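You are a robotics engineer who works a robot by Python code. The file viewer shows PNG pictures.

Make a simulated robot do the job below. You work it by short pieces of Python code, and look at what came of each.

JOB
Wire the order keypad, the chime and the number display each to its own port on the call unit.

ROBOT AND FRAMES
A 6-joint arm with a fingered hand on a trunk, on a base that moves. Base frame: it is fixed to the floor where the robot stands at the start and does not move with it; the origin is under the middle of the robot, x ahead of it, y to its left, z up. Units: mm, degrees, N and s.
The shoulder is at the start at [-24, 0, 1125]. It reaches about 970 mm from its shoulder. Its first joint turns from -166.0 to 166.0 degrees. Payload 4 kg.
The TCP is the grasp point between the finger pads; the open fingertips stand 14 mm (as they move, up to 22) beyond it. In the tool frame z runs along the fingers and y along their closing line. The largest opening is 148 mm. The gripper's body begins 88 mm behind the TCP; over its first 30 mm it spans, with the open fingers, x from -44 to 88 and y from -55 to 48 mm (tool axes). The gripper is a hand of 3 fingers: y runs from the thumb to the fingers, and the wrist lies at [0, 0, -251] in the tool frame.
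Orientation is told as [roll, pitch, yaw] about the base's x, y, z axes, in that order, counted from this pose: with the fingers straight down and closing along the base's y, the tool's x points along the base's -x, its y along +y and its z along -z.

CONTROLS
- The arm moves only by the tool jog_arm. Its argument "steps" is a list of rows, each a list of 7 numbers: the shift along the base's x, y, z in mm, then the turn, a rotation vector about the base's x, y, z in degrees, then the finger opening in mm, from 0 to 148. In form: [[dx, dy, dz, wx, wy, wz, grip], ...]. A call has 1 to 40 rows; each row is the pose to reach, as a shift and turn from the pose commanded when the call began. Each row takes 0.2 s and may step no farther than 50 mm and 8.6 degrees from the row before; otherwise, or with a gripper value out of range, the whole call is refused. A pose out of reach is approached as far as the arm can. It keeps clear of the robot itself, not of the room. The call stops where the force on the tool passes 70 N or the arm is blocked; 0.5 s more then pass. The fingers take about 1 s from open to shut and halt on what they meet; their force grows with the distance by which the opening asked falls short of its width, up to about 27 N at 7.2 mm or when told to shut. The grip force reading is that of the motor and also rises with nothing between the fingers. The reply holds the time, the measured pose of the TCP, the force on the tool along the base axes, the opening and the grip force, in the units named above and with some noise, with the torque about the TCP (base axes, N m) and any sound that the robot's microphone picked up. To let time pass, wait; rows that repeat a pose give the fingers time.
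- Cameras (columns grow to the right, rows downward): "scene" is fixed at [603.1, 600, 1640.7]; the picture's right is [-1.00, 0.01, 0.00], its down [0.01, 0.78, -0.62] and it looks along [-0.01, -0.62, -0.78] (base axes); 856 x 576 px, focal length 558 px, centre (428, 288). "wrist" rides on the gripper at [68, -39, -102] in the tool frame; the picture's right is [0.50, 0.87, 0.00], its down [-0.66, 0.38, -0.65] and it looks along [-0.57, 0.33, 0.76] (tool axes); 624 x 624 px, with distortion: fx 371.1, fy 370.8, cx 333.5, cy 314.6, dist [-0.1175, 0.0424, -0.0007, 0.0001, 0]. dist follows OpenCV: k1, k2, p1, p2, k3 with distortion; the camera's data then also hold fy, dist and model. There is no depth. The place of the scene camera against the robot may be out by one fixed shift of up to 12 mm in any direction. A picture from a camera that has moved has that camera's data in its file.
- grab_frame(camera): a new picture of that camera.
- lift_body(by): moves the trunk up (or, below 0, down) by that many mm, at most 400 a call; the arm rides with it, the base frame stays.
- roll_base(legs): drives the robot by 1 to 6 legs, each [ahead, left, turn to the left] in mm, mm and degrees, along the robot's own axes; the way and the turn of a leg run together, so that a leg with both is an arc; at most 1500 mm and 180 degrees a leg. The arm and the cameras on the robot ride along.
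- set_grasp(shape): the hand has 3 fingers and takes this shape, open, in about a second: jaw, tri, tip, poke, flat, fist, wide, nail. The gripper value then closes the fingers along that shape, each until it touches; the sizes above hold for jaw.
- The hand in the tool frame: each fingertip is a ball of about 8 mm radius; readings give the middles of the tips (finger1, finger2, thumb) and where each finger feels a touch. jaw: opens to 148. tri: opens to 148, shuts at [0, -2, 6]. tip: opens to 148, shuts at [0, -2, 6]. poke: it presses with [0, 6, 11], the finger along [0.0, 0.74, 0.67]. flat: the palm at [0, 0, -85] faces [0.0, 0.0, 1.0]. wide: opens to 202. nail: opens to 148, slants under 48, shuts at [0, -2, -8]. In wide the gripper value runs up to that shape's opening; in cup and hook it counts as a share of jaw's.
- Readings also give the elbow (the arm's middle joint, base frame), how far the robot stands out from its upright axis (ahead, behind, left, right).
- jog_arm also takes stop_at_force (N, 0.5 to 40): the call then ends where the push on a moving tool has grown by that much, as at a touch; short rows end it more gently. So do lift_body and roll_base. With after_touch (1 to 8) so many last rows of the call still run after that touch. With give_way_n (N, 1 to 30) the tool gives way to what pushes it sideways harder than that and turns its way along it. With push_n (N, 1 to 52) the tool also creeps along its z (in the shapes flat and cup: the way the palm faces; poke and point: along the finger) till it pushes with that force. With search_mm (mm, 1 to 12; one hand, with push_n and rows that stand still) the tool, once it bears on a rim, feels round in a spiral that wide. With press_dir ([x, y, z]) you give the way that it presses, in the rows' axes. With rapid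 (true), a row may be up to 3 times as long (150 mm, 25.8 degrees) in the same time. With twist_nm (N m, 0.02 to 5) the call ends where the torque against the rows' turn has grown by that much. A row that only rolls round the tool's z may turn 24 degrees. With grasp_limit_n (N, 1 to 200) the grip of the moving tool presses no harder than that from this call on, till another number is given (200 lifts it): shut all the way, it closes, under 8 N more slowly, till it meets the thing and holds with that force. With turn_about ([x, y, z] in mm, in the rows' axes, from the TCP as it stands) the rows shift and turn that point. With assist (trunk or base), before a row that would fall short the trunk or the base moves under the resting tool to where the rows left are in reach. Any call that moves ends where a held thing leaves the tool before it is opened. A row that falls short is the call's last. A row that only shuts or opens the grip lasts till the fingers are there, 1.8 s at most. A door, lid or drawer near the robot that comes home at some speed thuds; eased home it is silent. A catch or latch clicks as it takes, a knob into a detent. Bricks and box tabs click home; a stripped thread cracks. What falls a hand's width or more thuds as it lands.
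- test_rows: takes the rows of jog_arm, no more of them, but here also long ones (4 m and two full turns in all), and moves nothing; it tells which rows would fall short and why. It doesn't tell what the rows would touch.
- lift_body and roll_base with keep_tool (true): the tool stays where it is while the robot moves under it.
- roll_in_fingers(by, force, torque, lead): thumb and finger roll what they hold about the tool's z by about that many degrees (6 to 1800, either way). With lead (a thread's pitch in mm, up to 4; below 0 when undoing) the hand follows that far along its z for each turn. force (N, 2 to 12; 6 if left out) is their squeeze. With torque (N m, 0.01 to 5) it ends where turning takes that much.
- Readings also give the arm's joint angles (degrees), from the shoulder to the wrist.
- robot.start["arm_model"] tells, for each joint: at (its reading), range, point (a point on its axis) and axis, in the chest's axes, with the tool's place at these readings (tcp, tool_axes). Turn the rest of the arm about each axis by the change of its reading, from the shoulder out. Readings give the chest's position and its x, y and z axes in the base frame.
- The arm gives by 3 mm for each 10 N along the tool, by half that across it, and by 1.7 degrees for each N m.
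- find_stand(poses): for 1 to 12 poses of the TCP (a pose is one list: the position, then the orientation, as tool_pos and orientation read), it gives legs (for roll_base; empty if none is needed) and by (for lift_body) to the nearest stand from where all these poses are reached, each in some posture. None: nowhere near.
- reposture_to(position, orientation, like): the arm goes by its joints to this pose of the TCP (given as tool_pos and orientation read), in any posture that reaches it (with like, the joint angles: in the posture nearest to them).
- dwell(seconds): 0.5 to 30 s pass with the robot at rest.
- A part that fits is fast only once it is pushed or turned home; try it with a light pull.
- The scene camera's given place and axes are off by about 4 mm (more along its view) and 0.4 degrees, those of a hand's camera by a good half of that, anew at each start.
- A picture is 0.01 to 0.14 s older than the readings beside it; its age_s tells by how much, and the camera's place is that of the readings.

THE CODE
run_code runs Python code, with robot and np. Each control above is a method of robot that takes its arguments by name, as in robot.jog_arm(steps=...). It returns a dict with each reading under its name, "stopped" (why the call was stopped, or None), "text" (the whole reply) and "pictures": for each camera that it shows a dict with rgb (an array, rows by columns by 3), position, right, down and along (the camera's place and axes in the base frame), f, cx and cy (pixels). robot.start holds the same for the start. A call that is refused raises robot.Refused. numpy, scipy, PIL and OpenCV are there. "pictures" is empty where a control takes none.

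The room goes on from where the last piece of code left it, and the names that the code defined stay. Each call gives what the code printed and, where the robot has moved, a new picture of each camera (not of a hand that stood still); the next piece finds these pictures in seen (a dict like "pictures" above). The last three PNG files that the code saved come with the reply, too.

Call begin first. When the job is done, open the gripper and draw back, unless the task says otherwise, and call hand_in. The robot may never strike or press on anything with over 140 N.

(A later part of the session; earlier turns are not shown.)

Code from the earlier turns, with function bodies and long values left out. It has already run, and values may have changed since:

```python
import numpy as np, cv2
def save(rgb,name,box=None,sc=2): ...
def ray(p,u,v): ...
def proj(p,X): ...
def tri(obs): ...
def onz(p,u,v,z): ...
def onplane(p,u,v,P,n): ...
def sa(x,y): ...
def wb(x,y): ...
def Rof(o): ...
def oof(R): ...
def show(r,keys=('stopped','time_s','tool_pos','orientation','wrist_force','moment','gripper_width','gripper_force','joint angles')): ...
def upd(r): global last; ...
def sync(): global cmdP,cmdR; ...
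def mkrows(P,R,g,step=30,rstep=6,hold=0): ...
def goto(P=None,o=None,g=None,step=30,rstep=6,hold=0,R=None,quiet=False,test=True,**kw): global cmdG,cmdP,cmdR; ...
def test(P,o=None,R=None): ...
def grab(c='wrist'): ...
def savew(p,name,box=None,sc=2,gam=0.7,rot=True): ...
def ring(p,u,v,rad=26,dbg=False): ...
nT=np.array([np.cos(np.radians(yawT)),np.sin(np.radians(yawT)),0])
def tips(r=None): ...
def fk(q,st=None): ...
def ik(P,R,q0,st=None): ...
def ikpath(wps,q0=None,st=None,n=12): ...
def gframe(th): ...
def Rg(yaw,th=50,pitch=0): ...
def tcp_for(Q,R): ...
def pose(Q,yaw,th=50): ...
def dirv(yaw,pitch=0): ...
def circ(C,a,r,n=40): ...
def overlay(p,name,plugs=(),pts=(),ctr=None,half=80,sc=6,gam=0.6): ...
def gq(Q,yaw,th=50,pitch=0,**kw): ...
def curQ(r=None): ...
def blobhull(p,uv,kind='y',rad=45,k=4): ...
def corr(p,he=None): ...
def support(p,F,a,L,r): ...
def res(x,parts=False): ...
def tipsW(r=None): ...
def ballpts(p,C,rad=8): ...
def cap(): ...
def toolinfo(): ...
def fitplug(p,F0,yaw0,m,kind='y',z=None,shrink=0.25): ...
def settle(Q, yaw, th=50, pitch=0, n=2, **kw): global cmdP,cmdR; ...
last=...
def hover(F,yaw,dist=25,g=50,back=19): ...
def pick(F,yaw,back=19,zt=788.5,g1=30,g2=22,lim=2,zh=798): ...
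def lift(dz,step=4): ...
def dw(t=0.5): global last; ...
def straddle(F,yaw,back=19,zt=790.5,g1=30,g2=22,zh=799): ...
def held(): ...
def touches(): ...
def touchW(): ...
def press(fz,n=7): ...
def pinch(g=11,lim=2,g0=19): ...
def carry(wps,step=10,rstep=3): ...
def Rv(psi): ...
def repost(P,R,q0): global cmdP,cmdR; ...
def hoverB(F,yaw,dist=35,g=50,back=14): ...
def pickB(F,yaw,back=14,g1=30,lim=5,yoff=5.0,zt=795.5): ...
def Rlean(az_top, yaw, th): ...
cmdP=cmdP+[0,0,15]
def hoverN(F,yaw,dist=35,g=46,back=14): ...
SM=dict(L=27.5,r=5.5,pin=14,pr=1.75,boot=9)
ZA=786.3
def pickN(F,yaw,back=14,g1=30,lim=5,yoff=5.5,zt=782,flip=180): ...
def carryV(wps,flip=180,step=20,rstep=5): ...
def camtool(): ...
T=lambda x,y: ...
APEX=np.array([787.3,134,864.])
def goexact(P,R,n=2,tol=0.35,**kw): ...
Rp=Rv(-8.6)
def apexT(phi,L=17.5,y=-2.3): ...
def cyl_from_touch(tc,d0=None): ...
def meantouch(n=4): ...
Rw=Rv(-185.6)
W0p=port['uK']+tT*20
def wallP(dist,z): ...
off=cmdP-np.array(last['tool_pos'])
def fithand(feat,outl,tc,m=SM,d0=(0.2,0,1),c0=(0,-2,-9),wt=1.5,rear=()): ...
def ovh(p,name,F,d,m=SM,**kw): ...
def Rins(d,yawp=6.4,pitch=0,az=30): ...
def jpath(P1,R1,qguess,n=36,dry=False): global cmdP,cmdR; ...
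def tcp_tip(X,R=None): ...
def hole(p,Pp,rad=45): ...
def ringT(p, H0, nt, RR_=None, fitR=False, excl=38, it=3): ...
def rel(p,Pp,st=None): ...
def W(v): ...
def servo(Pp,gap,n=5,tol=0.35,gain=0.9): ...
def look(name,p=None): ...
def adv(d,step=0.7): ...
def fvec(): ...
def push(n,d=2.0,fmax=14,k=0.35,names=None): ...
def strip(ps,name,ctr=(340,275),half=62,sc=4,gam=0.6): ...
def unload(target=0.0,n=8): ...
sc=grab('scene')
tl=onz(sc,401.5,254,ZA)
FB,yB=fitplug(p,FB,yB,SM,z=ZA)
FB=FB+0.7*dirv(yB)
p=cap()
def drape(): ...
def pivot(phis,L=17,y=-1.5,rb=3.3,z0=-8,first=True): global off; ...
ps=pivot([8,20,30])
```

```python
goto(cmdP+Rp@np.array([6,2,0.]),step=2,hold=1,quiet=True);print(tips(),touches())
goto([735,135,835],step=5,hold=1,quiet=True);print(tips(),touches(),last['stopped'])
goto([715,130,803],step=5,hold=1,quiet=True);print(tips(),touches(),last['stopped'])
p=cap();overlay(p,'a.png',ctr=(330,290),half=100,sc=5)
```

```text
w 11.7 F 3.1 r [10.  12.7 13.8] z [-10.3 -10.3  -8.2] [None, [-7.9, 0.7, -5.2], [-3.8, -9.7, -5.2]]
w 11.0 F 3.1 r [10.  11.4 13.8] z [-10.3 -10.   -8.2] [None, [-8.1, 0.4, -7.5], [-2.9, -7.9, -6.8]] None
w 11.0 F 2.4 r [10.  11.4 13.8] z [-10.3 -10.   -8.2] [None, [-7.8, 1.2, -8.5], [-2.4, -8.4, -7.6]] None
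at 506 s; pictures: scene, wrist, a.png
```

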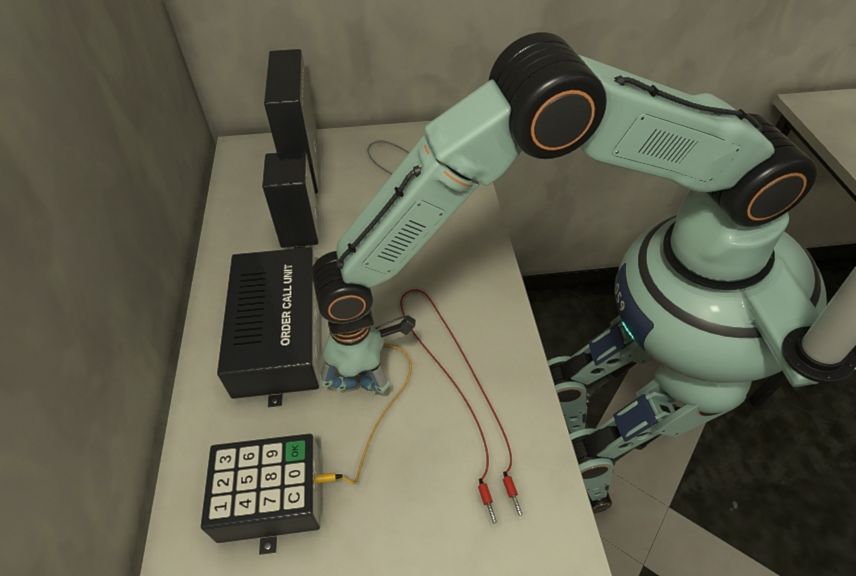

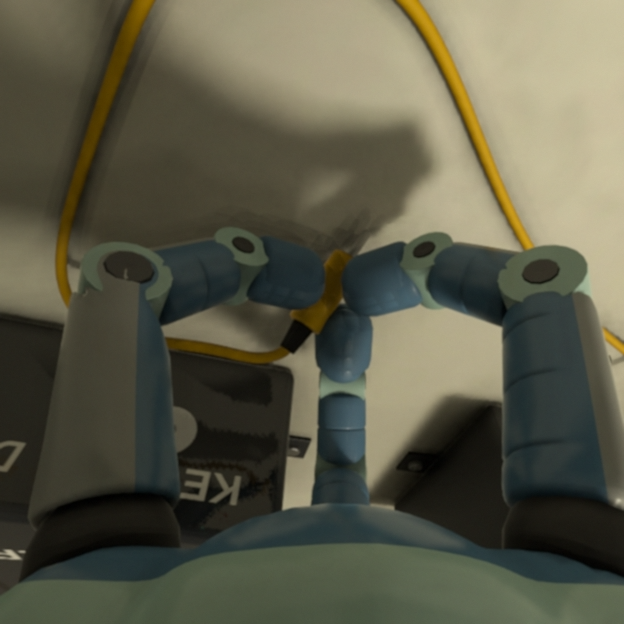

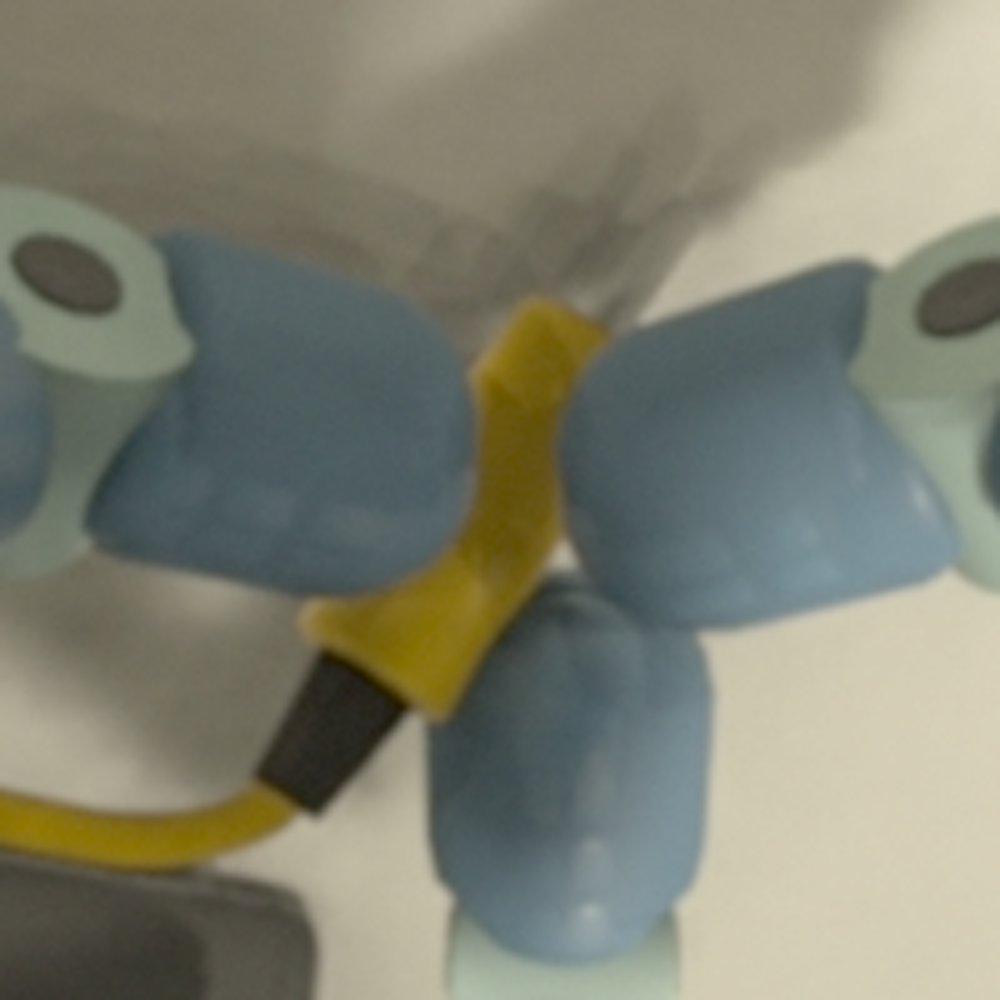

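```python
goto([712,130,787],step=2,hold=2,quiet=True);print(tips(),touches(),last['mean force'],last['stopped'])
goto([712,130,783],step=2,hold=2,quiet=True);print(tips(),touches(),last['mean force'],last['stopped'])
goto(g=32,hold=3,quiet=True)
FB=np.array([712,130,ZA])+Rp@np.array([14,-4,0])*[1,1,0];yB=171.4
goto(cmdP+[0,0,15],quiet=True)
p=hoverN(FB,yB)
FB,yB=fitplug(p,FB,yB,SM,z=ZA);FB=FB+1.7*dirv(yB)
overlay(p,'a.png',[(FB,dirv(yB),SM)],ctr=(330,270),half=100,sc=5)
```

```text
w 9.4 F 5.5 r [ 8.   8.8 12.3] z [-11.2 -11.   -9.8] [[3.7, 2.3, -5.4], [-3.8, 0.9, -5.2], [-4.7, -6.2, -2.4]] [-0.12, -0.79, 7.65] None
w 10.1 F 4.8 r [ 8.2  8.2 10.3] z [-11.8 -12.6 -10. ] [[3.5, 1.8, -6.2], [-4.7, 0.8, -6.6], [-5.2, -5.6, -2.7]] [-1.36, -1.26, 12.51] None
fit [707.91 129.75 160.21] rms 0.84
at 514 s; pictures: scene, wrist, a.png
```

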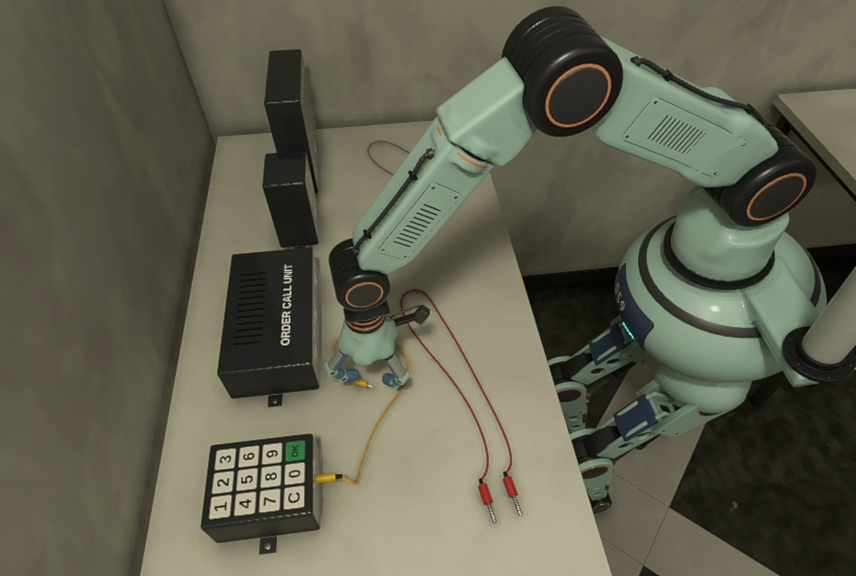

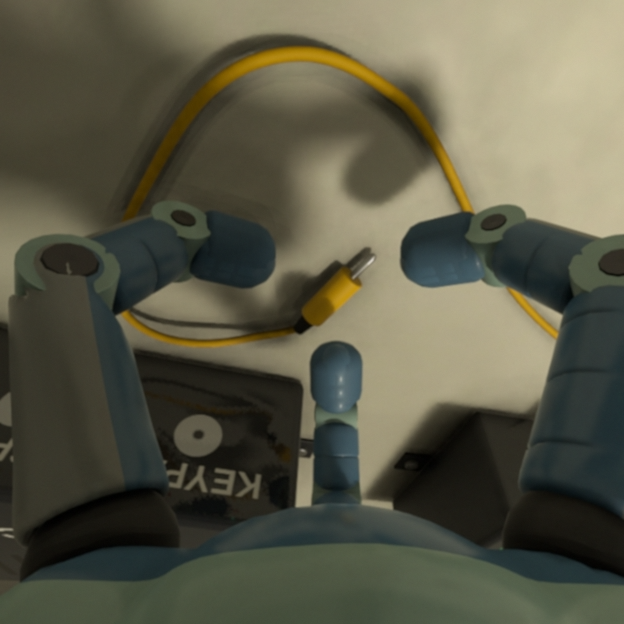

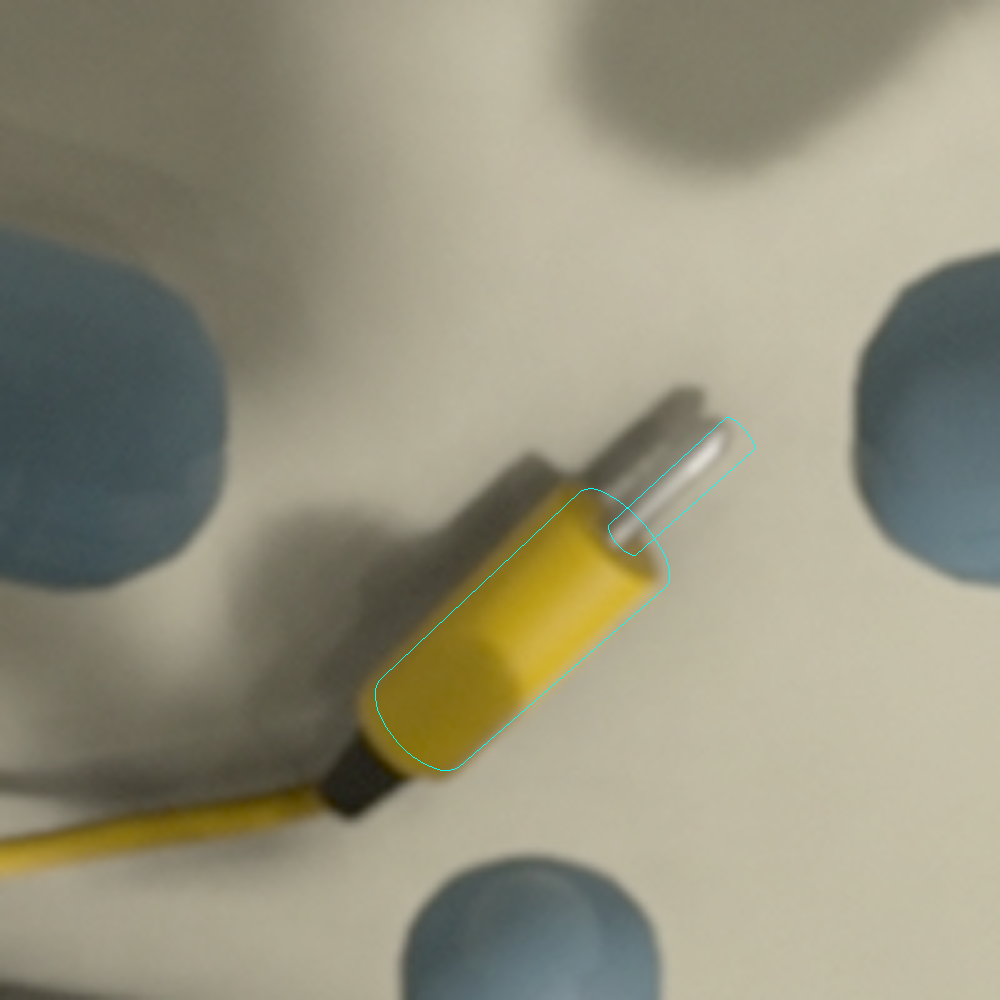

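```python
FB=FB-1.2*dirv(yB)
def pickN(F,yaw,back=14,g1=30,lim=4.5,yoff=5.5,zt=782,flip=180,dyaw=0,fz=5):
    R=Rv(yaw-flip+dyaw);P=F-back*dirv(yaw)+R[:,1]*yoff
    P[2]=zt+24;goto(P,R=R,g=g1+5,hold=3,quiet=True)
    P[2]=zt+15;goto(P,g=g1,hold=4,quiet=True)
    e=P-np.array(last['tool_pos']);print('err',e)
    goto(cmdP+e+[0,0,-11],step=4,hold=3,quiet=True);print(last['tool_pos'],tips(),last['mean force'])
    press(3,n=9);print(last['tool_pos'],tips(),last['mean force'],touchW())
    p=cap()
    goto(cmdP+[0,0,-1],g=0,hold=8,quiet=True,grasp_limit_n=lim);dw(0.5)
    print(last['tool_pos'],tips(),last['mean force'],touches())
    press(fz+2,n=5);print(last['tool_pos'],tips(),last['mean force'],touches())
    return p
p=pickN(FB,yB,dyaw=6,g1=32);ps=[p,cap()]
goto(cmdP+[-8,0,20],step=5,hold=2,quiet=True);print(tips(),touches());ps.append(cap())
for P in ([715,140,830],[735,160,870],[760,155,884]):
    goto(P,R=Rp,step=8,hold=1,quiet=True);print(last['tool_pos'],tips(),touches(),last['stopped']);ps.append(cap())
strip(ps,'a.png',ctr=(325,295),half=80,sc=3)
```

```text
err [-0.07 -0.38  1.  ]
[721.9, 127.6, 786.1] w 31.5 F 0.1 r [24.6 23.7 24.7] z [-8.  -8.3 -7.7] [0.28, 0.12, 0.34]
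[722.1, 129.9, 780.4] w 32.5 F 0.1 r [24.6 23.7 23.9] z [-8.  -8.3 -7.9] [-0.69, -0.1, 5.09] [array([708.2, 142.3, 779.8]), None, array([716.2, 107.4, 780.9])]
[719.6, 129.2, 779.0] w 17.6 F 4.4 r [14.9 13.8 17.2] z [-8.7 -8.8 -9.1] [0.63, -0.61, 5.15] [[12.2, 3.0, -6.2], [-11.8, 3.1, -7.0], [-0.1, -13.9, -6.4]]
[719.6, 129.1, 778.7] w 17.9 F 4.8 r [14.1 14.  17. ] z [-10.4  -9.9 -10. ] [-0.25, -0.21, 7.18] [[11.9, 1.7, -7.2], [-11.9, 1.9, -7.8], [0.1, -13.9, -5.3]]
w 16.7 F 4.9 r [12.9 14.4 17.1] z [-9.  -9.6 -8.2] [[12.4, -0.1, -8.2], [-12.1, 0.3, -10.2], [-1.0, -11.0, -8.6]]
[713.3, 138.9, 828.8] w 16.7 F 4.5 r [12.9 14.4 17.1] z [-9.  -9.6 -8.2] [[12.0, -0.6, -9.4], [-11.5, 0.0, -10.1], [-0.2, -10.7, -8.6]] None
[734.9, 158.7, 870.0] w 16.7 F 4.7 r [12.9 14.4 17.1] z [-9.  -9.6 -8.2] [[12.5, -0.5, -9.1], [-11.3, 0.8, -9.7], [0.2, -11.6, -8.5]] None
[759.9, 154.5, 882.0] w 16.7 F 4.5 r [12.9 14.4 17.1] z [-9.  -9.6 -8.2] [[12.2, -0.1, -8.8], [-12.3, -0.5, -10.1], [-0.6, -11.3, -8.8]] None
at 534 s; pictures: scene, wrist, a.png
```

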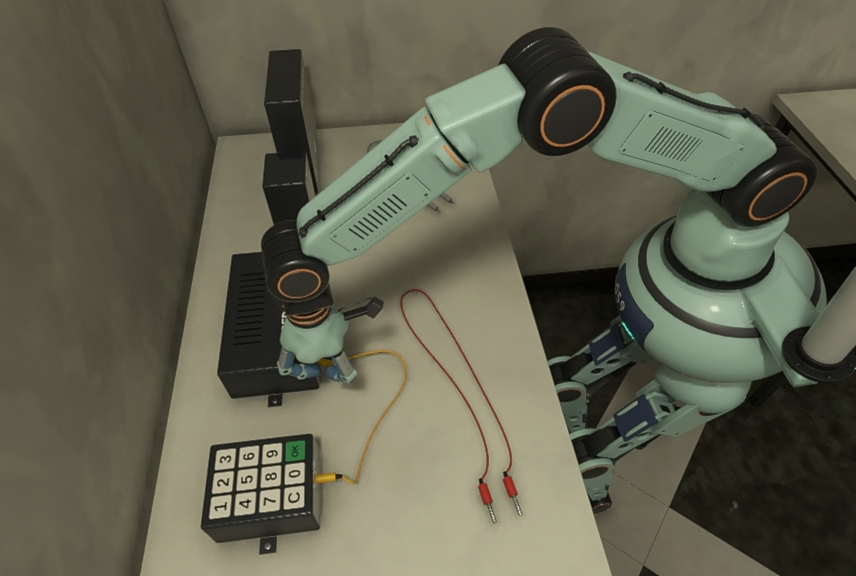

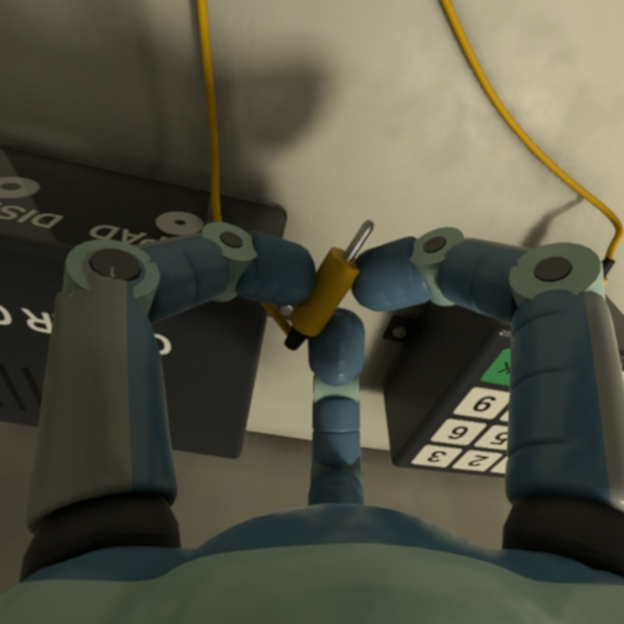

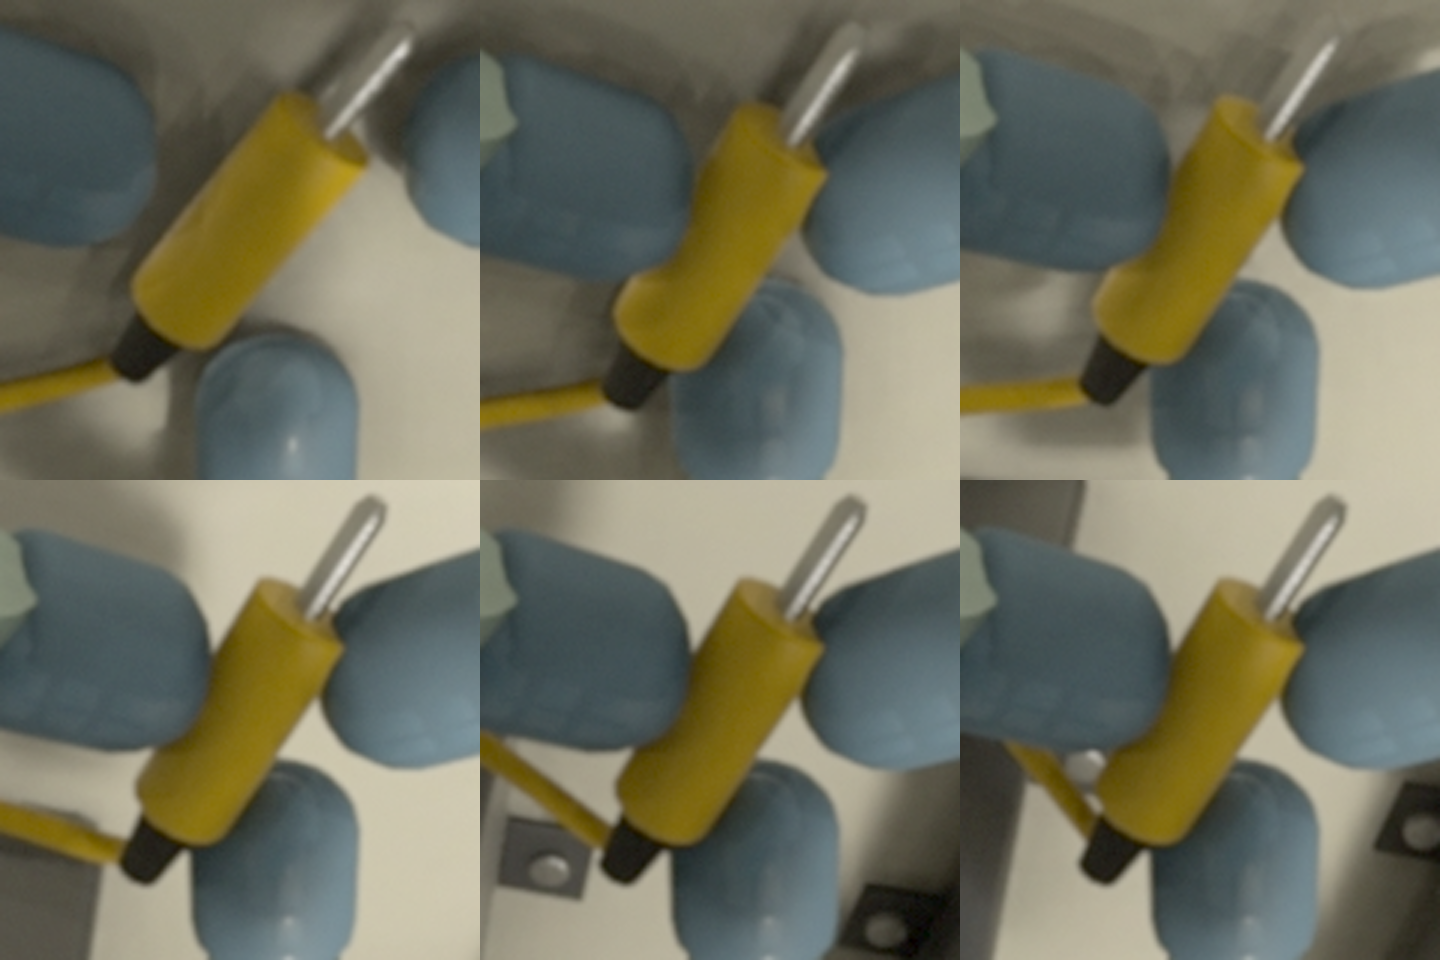

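```python
print(meantouch(2),tips())
ps=pivot([8,20,30,40,45])
strip(ps,'a.png',half=90,sc=3)
```

```text
[[ 12.05   0.3   -8.7 ]
 [-11.9   -0.05 -10.  ]
 [ -0.05 -11.05  -8.85]] w 16.7 F 4.8 r [12.9 14.4 17.1] z [-9.  -9.6 -8.2]
[-0.28  0.03  0.5 ] [-0.01, -0.22, -0.13]
8 [770.1, 137.4, 859.9] [-0.48, -0.17, -0.23] w 11.3 F 3.2 r [12.7 10.6 13.5] z [ -9.4 -10.8  -8.8] [[7.7, 2.4, -8.3], [-4.8, 1.6, -12.7], [1.4, -8.0, -9.2]] None
20 [770.0, 137.3, 854.6] [-0.3, 0.17, 0.1] w 11.2 F 3.8 r [12.8 10.  13.5] z [ -7.7 -10.   -8.8] [[8.5, 1.4, -7.8], [-7.4, 1.4, -13.1], [1.6, -7.2, -8.8]] None
30 [769.9, 138.5, 852.5] [-0.04, 0.39, 0.21] w 10.5 F 4.0 r [11.7 10.  13.5] z [ -8.7 -10.   -8.8] [[7.2, 1.9, -6.7], [-6.2, 0.9, -13.2], [1.9, -7.7, -9.0]] None
40 [772.1, 138.9, 849.5] [-0.4, 0.57, 0.24] w 10.1 F 4.2 r [13.3 10.  13.5] z [ -8.1 -10.   -8.8] [[7.9, 2.0, -6.3], [-6.5, -0.1, -12.6], [3.0, -7.6, -8.8]] None
45 [773.7, 138.6, 847.4] [-0.64, 0.94, 0.4] w 9.9 F 4.2 r [13.   8.7 13.8] z [-7.7 -9.8 -7.8] [[7.3, 2.0, -7.8], [-8.5, 0.6, -12.6], [3.1, -7.6, -9.4]] None
at 545 s; pictures: scene, wrist, a.png
```

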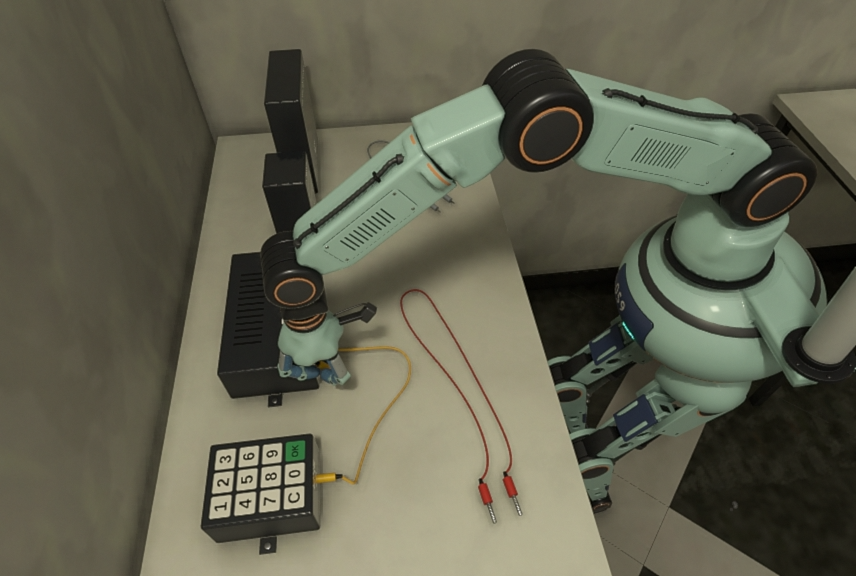

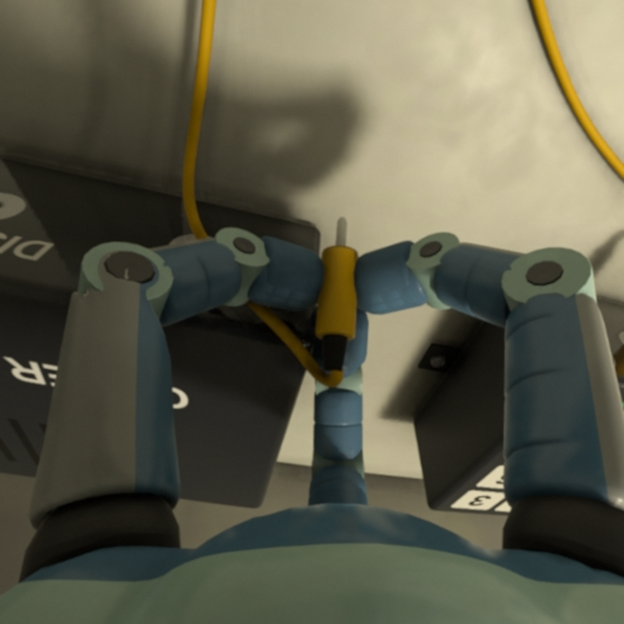

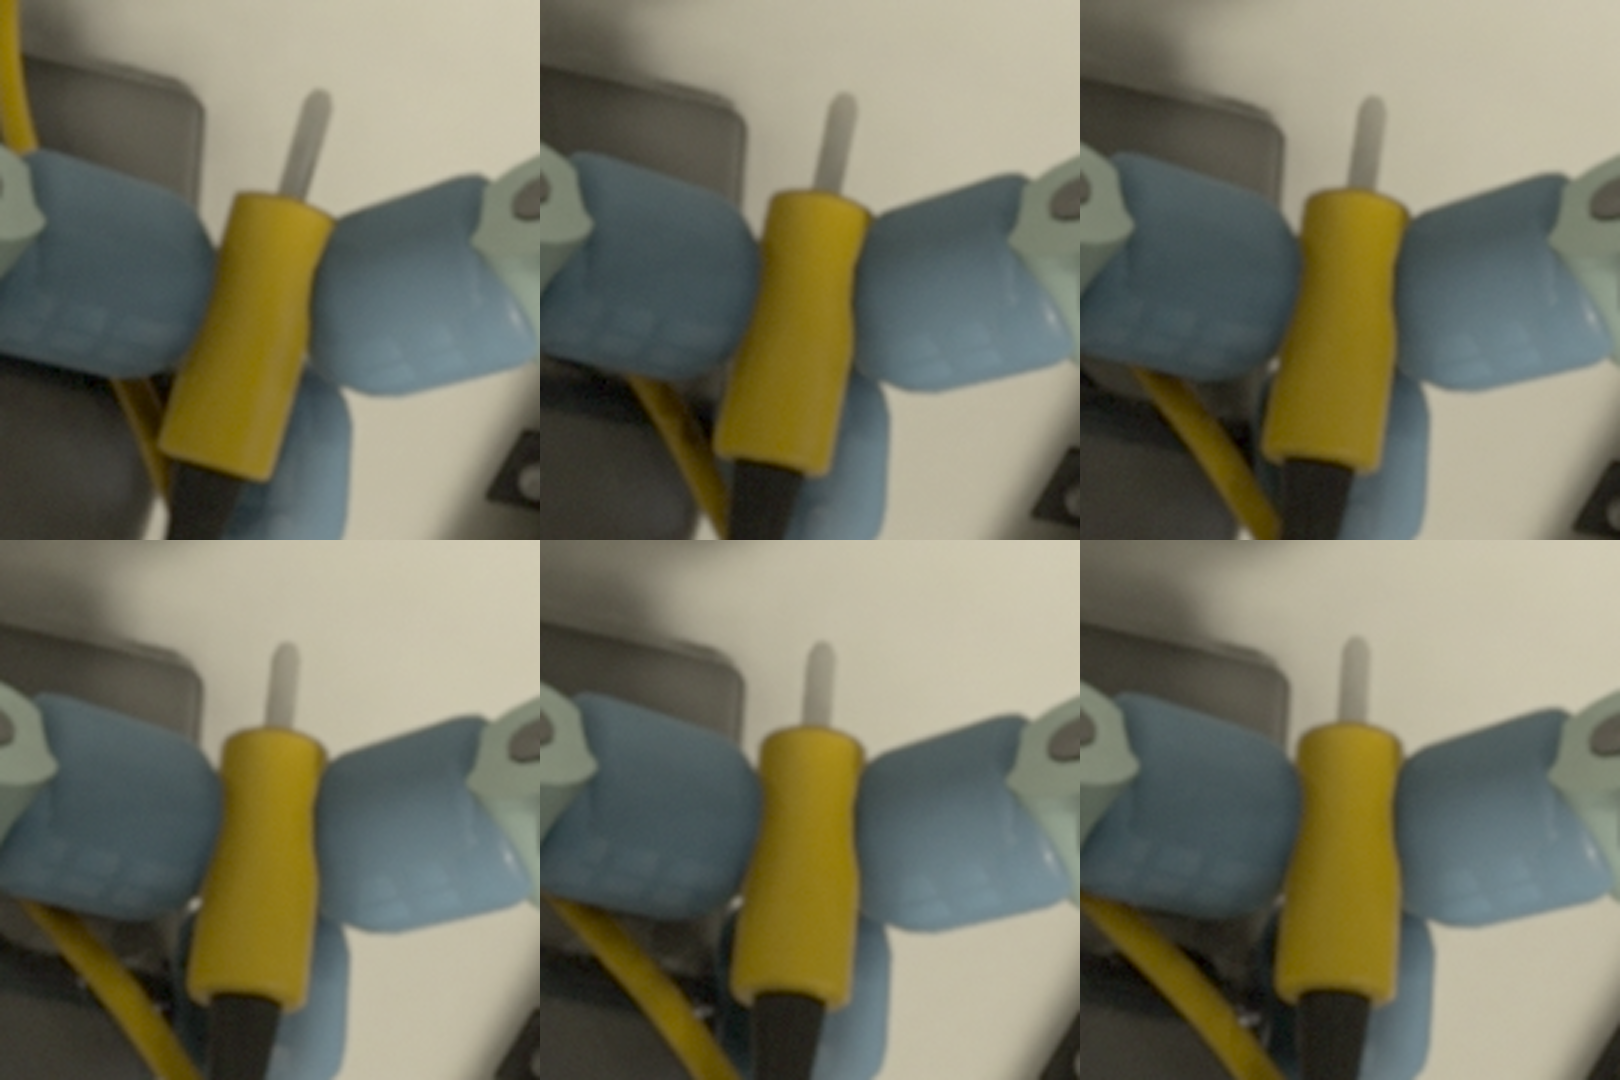

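```python
goto(cmdP+Rp@np.array([8,4,-6]),step=3,hold=2,quiet=True);print(tips(),touches())
goto([755,140,890],step=12,hold=1,quiet=True);print(tips(),touches())
print(W0p,Rw.round(2),oof(Rw))
for psi in [-70,-130,-185.6]:
    r=goto([750,120,890],R=Rv(psi),rstep=6,hold=1,quiet=True);print(r['tool_pos'],r['joint angles'],tips(),r['stopped'])
p=cap();overlay(p,'a.png',half=100,sc=5)
```

```text
w 9.2 F 3.7 r [13.3  9.4 13.1] z [-7.3 -9.5 -7.5] [[8.7, 1.8, -6.0], [-3.0, 1.8, -13.2], [2.1, -7.8, -8.2]]
w 9.2 F 2.6 r [13.3  9.5 13.1] z [ -7.3 -10.9  -7.5] [[8.3, 3.7, -7.0], [-2.8, 1.7, -13.2], [2.4, -8.0, -8.1]]
[789.82 104.48 825.62] [[ 1.  -0.1  0. ]
 [-0.1 -1.   0. ]
 [ 0.   0.  -1. ]] [  0.    0.  174.4]
[751.1, 119.4, 888.1] [-6.3, 45.2, 0.0, 75.1, -0.9, 52.0, -6.8] w 9.2 F 3.4 r [13.3  9.5 13.1] z [ -7.3 -10.9  -7.5] None
[749.6, 120.9, 888.2] [-6.5, 45.3, 0.0, 75.1, -1.2, 52.1, 53.3] w 9.2 F 3.4 r [13.3  9.5 13.1] z [ -7.3 -10.9  -7.5] None
[749.7, 118.7, 888.1] [-6.3, 45.3, 0.0, 75.2, -1.0, 52.2, 108.7] w 9.2 F 3.3 r [13.3  9.5 13.1] z [ -7.3 -10.9  -7.5] None
at 556 s; pictures: scene, wrist, a.png
```

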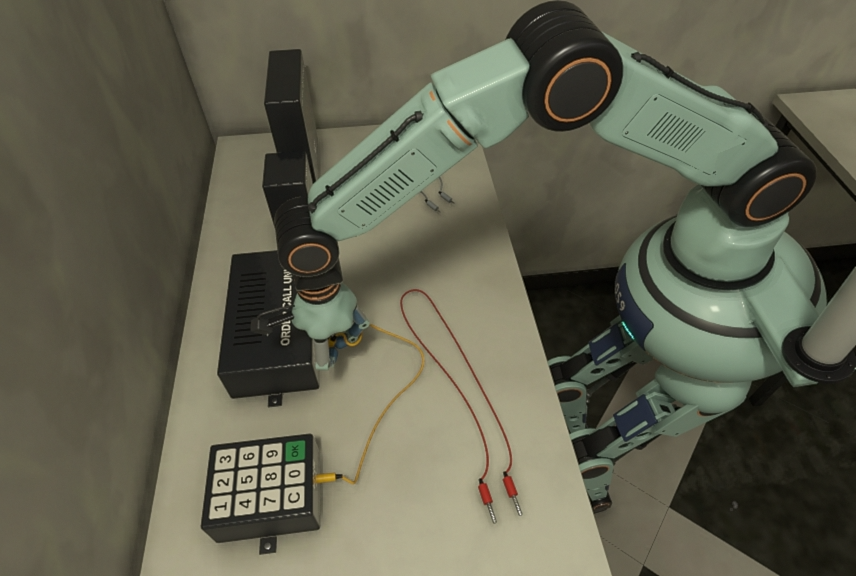

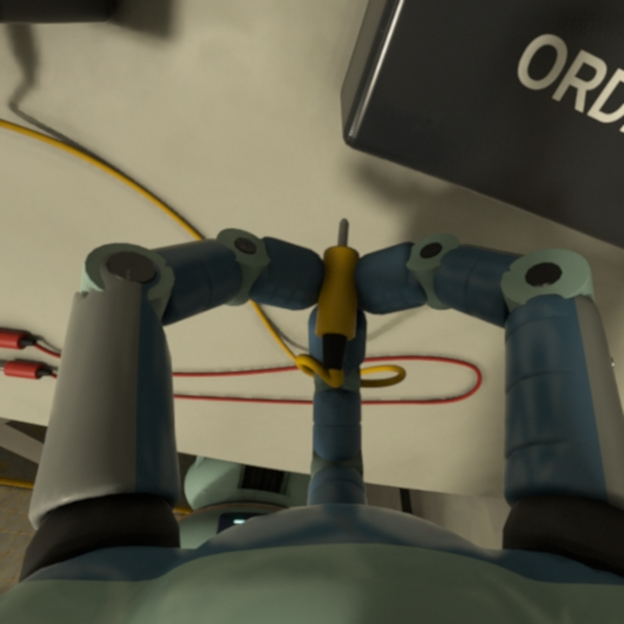

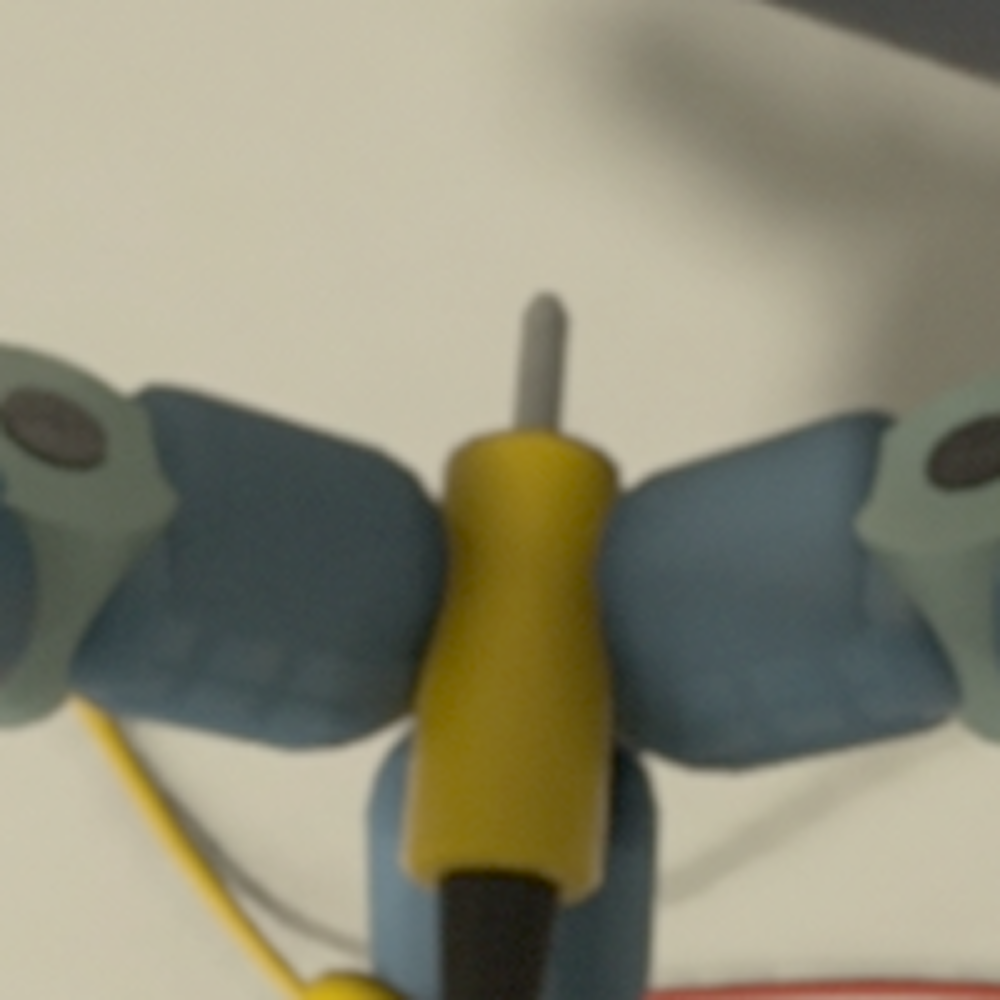

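```python
Tf=overlay(p,'a.png',half=100,sc=5)
tc=meantouch(3);print(tc)
Fh,dh=fithand([(-12.25,Tf(546,314),1)],[Tf(447,470),Tf(617,480),Tf(530,432),Tf(405,860),Tf(606,860),Tf(590,900)],tc,d0=(0.7,0,0.7))
ovh(p,'b.png',Fh,dh,half=100,sc=5)
```

```text
[[  7.8    2.17  -7.17]
 [ -2.17   1.8  -12.8 ]
 [  2.87  -8.43  -8.07]]
F [11.46 -4.37  0.52] tip [18.1  -7.13 12.53] d [ 0.47 -0.2   0.86] tilt 30.9 az -23 res [-0.57 -0.15 -0.11  0.07  0.37  1.28  1.97  0.27 -1.1   0.75  2.44]
stations [9.6, 19.1, 10.6]
at 557 s; pictures: scene, wrist, a.png, b.png
```

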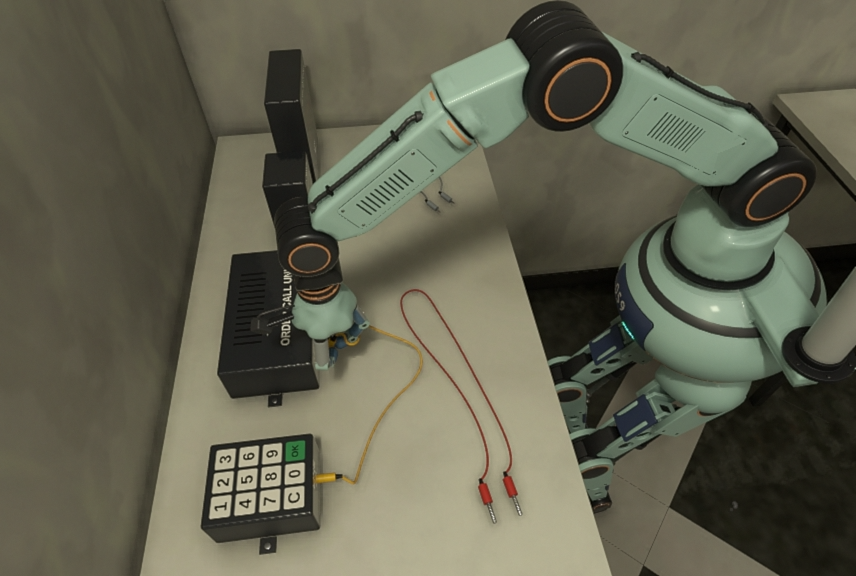

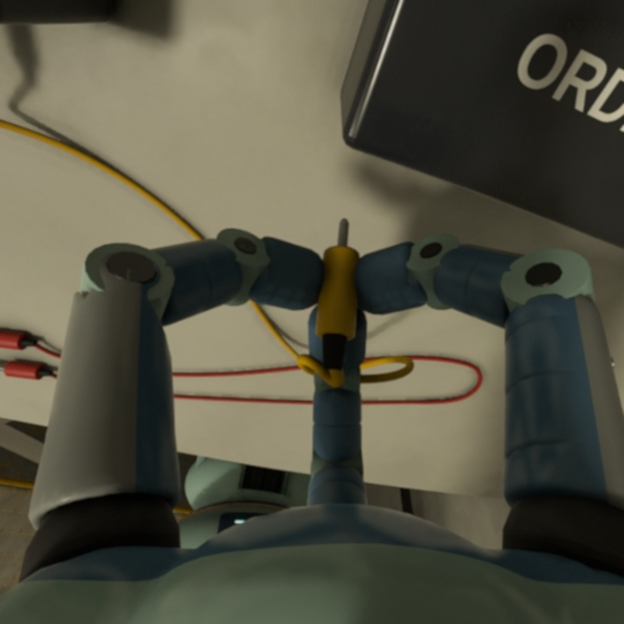

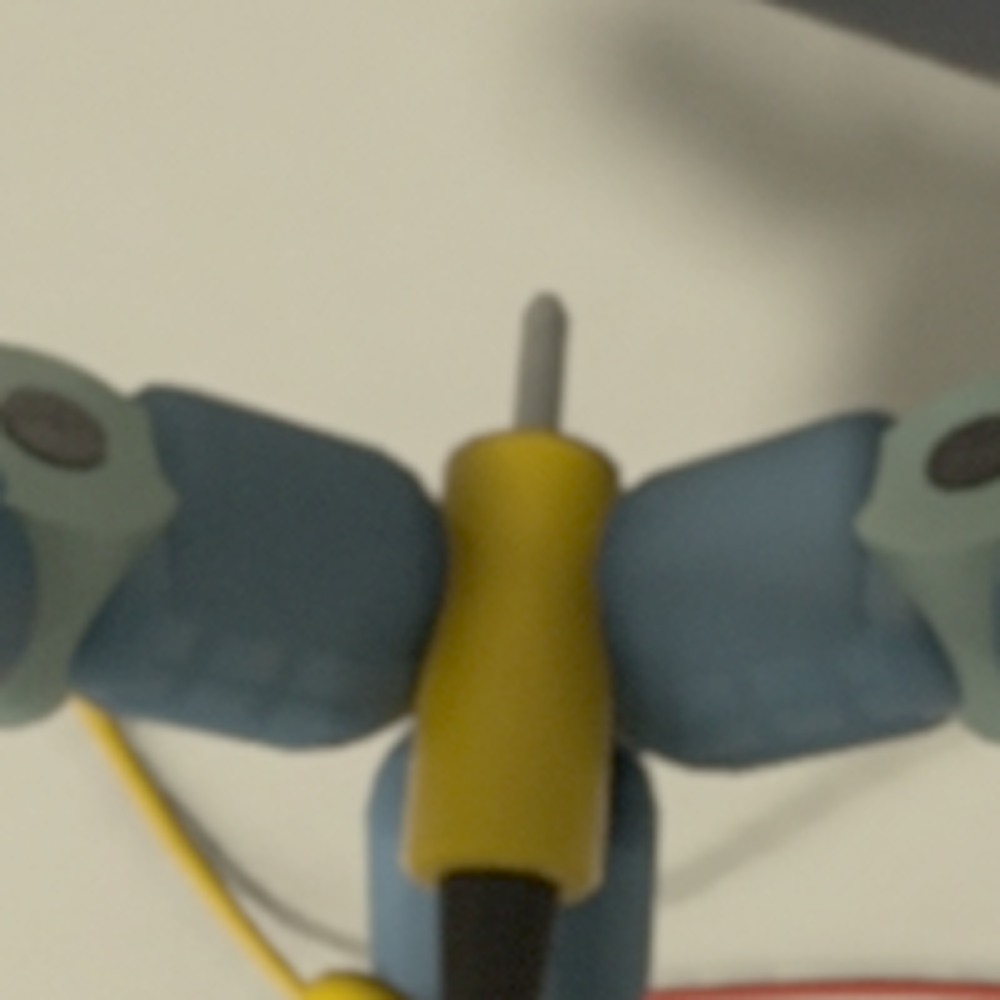

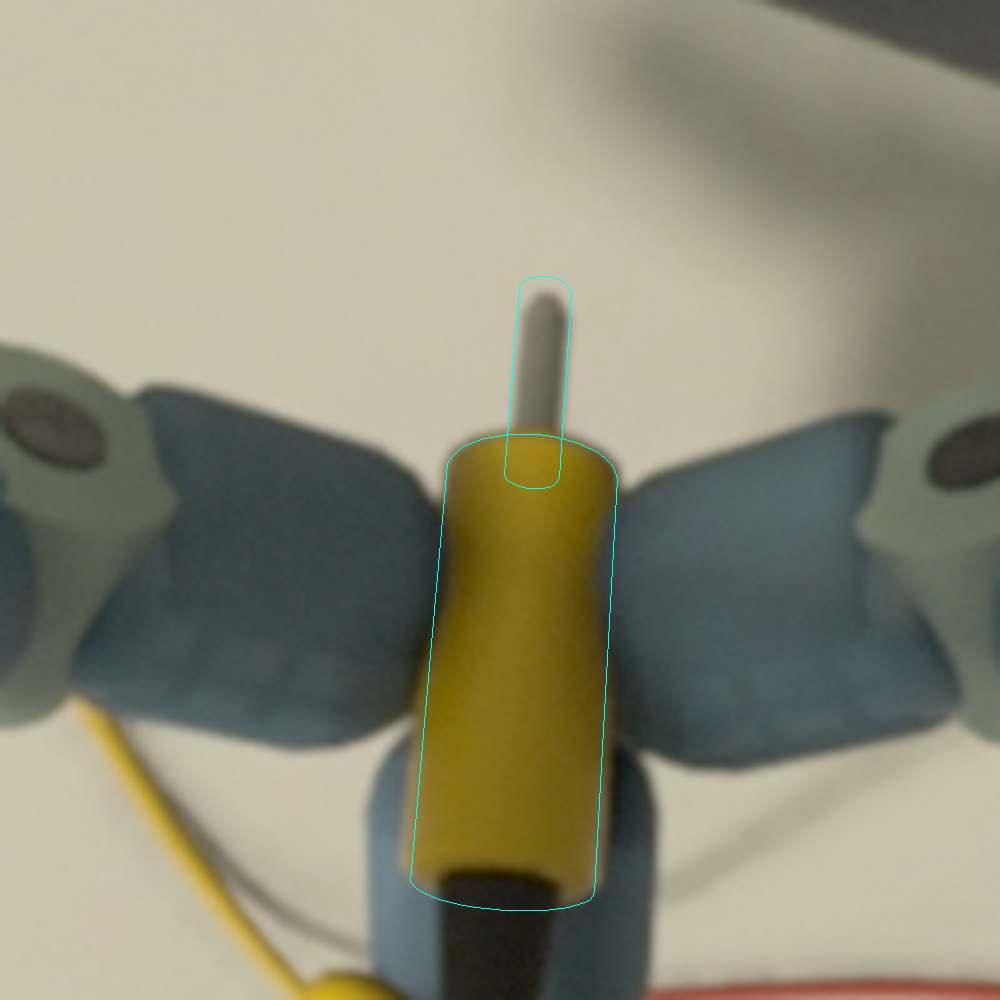

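```python
goexact(wallP(26,871.5),Rw,step=8);off=cmdP-np.array(last['tool_pos']);print(off,last['mean force']);ps=[cap()]
for d_,z_ in [(16,873),(13,874),(11,874.5)]:
    goto(wallP(d_,z_)+off,step=1.2,hold=3,quiet=True);print(d_,last['tool_pos'],last['mean force'],tips(),touches(),last['stopped']);ps.append(cap())
    if np.linalg.norm(last['mean force'])>6:break
goto(cmdP-nT*25,step=5,hold=3,quiet=True);print(tips(),touches());ps.append(cap())
strip(ps,'a.png',half=90,sc=3)
```

```text
[0.64 0.25 2.2 ] [-0.08, -0.19, -0.26]
16 [772.5, 102.1, 873.8] [-1.7, 0.18, 0.63] w 8.7 F 3.2 r [11.8  8.2 13.1] z [ -8.6 -11.   -7.5] [[6.8, 2.5, -5.6], None, [3.4, -7.9, -5.0]] None
13 [775.5, 103.2, 873.0] [-2.05, -0.08, 0.09] w 8.6 F 3.7 r [12.3  7.7 14.5] z [ -7.8 -11.6  -8.8] [[6.5, 2.4, -4.6], [-0.5, 1.4, -12.1], [3.4, -7.5, -5.7]] None
11 [777.1, 102.6, 875.2] [-1.9, -0.25, 0.1] w 7.8 F 3.4 r [12.3  7.9 14.5] z [ -7.6 -10.6  -8.8] [[5.3, 3.3, -3.0], [-0.9, -0.1, -11.2], [3.1, -7.9, -5.1]] None
w 7.2 F 3.1 r [12.1  9.3 14.5] z [-8.6 -8.6 -8.8] [[6.9, 2.6, -6.2], [-1.3, -0.5, -11.2], [2.6, -7.9, -5.9]]
at 567 s; pictures: scene, wrist, a.png
```

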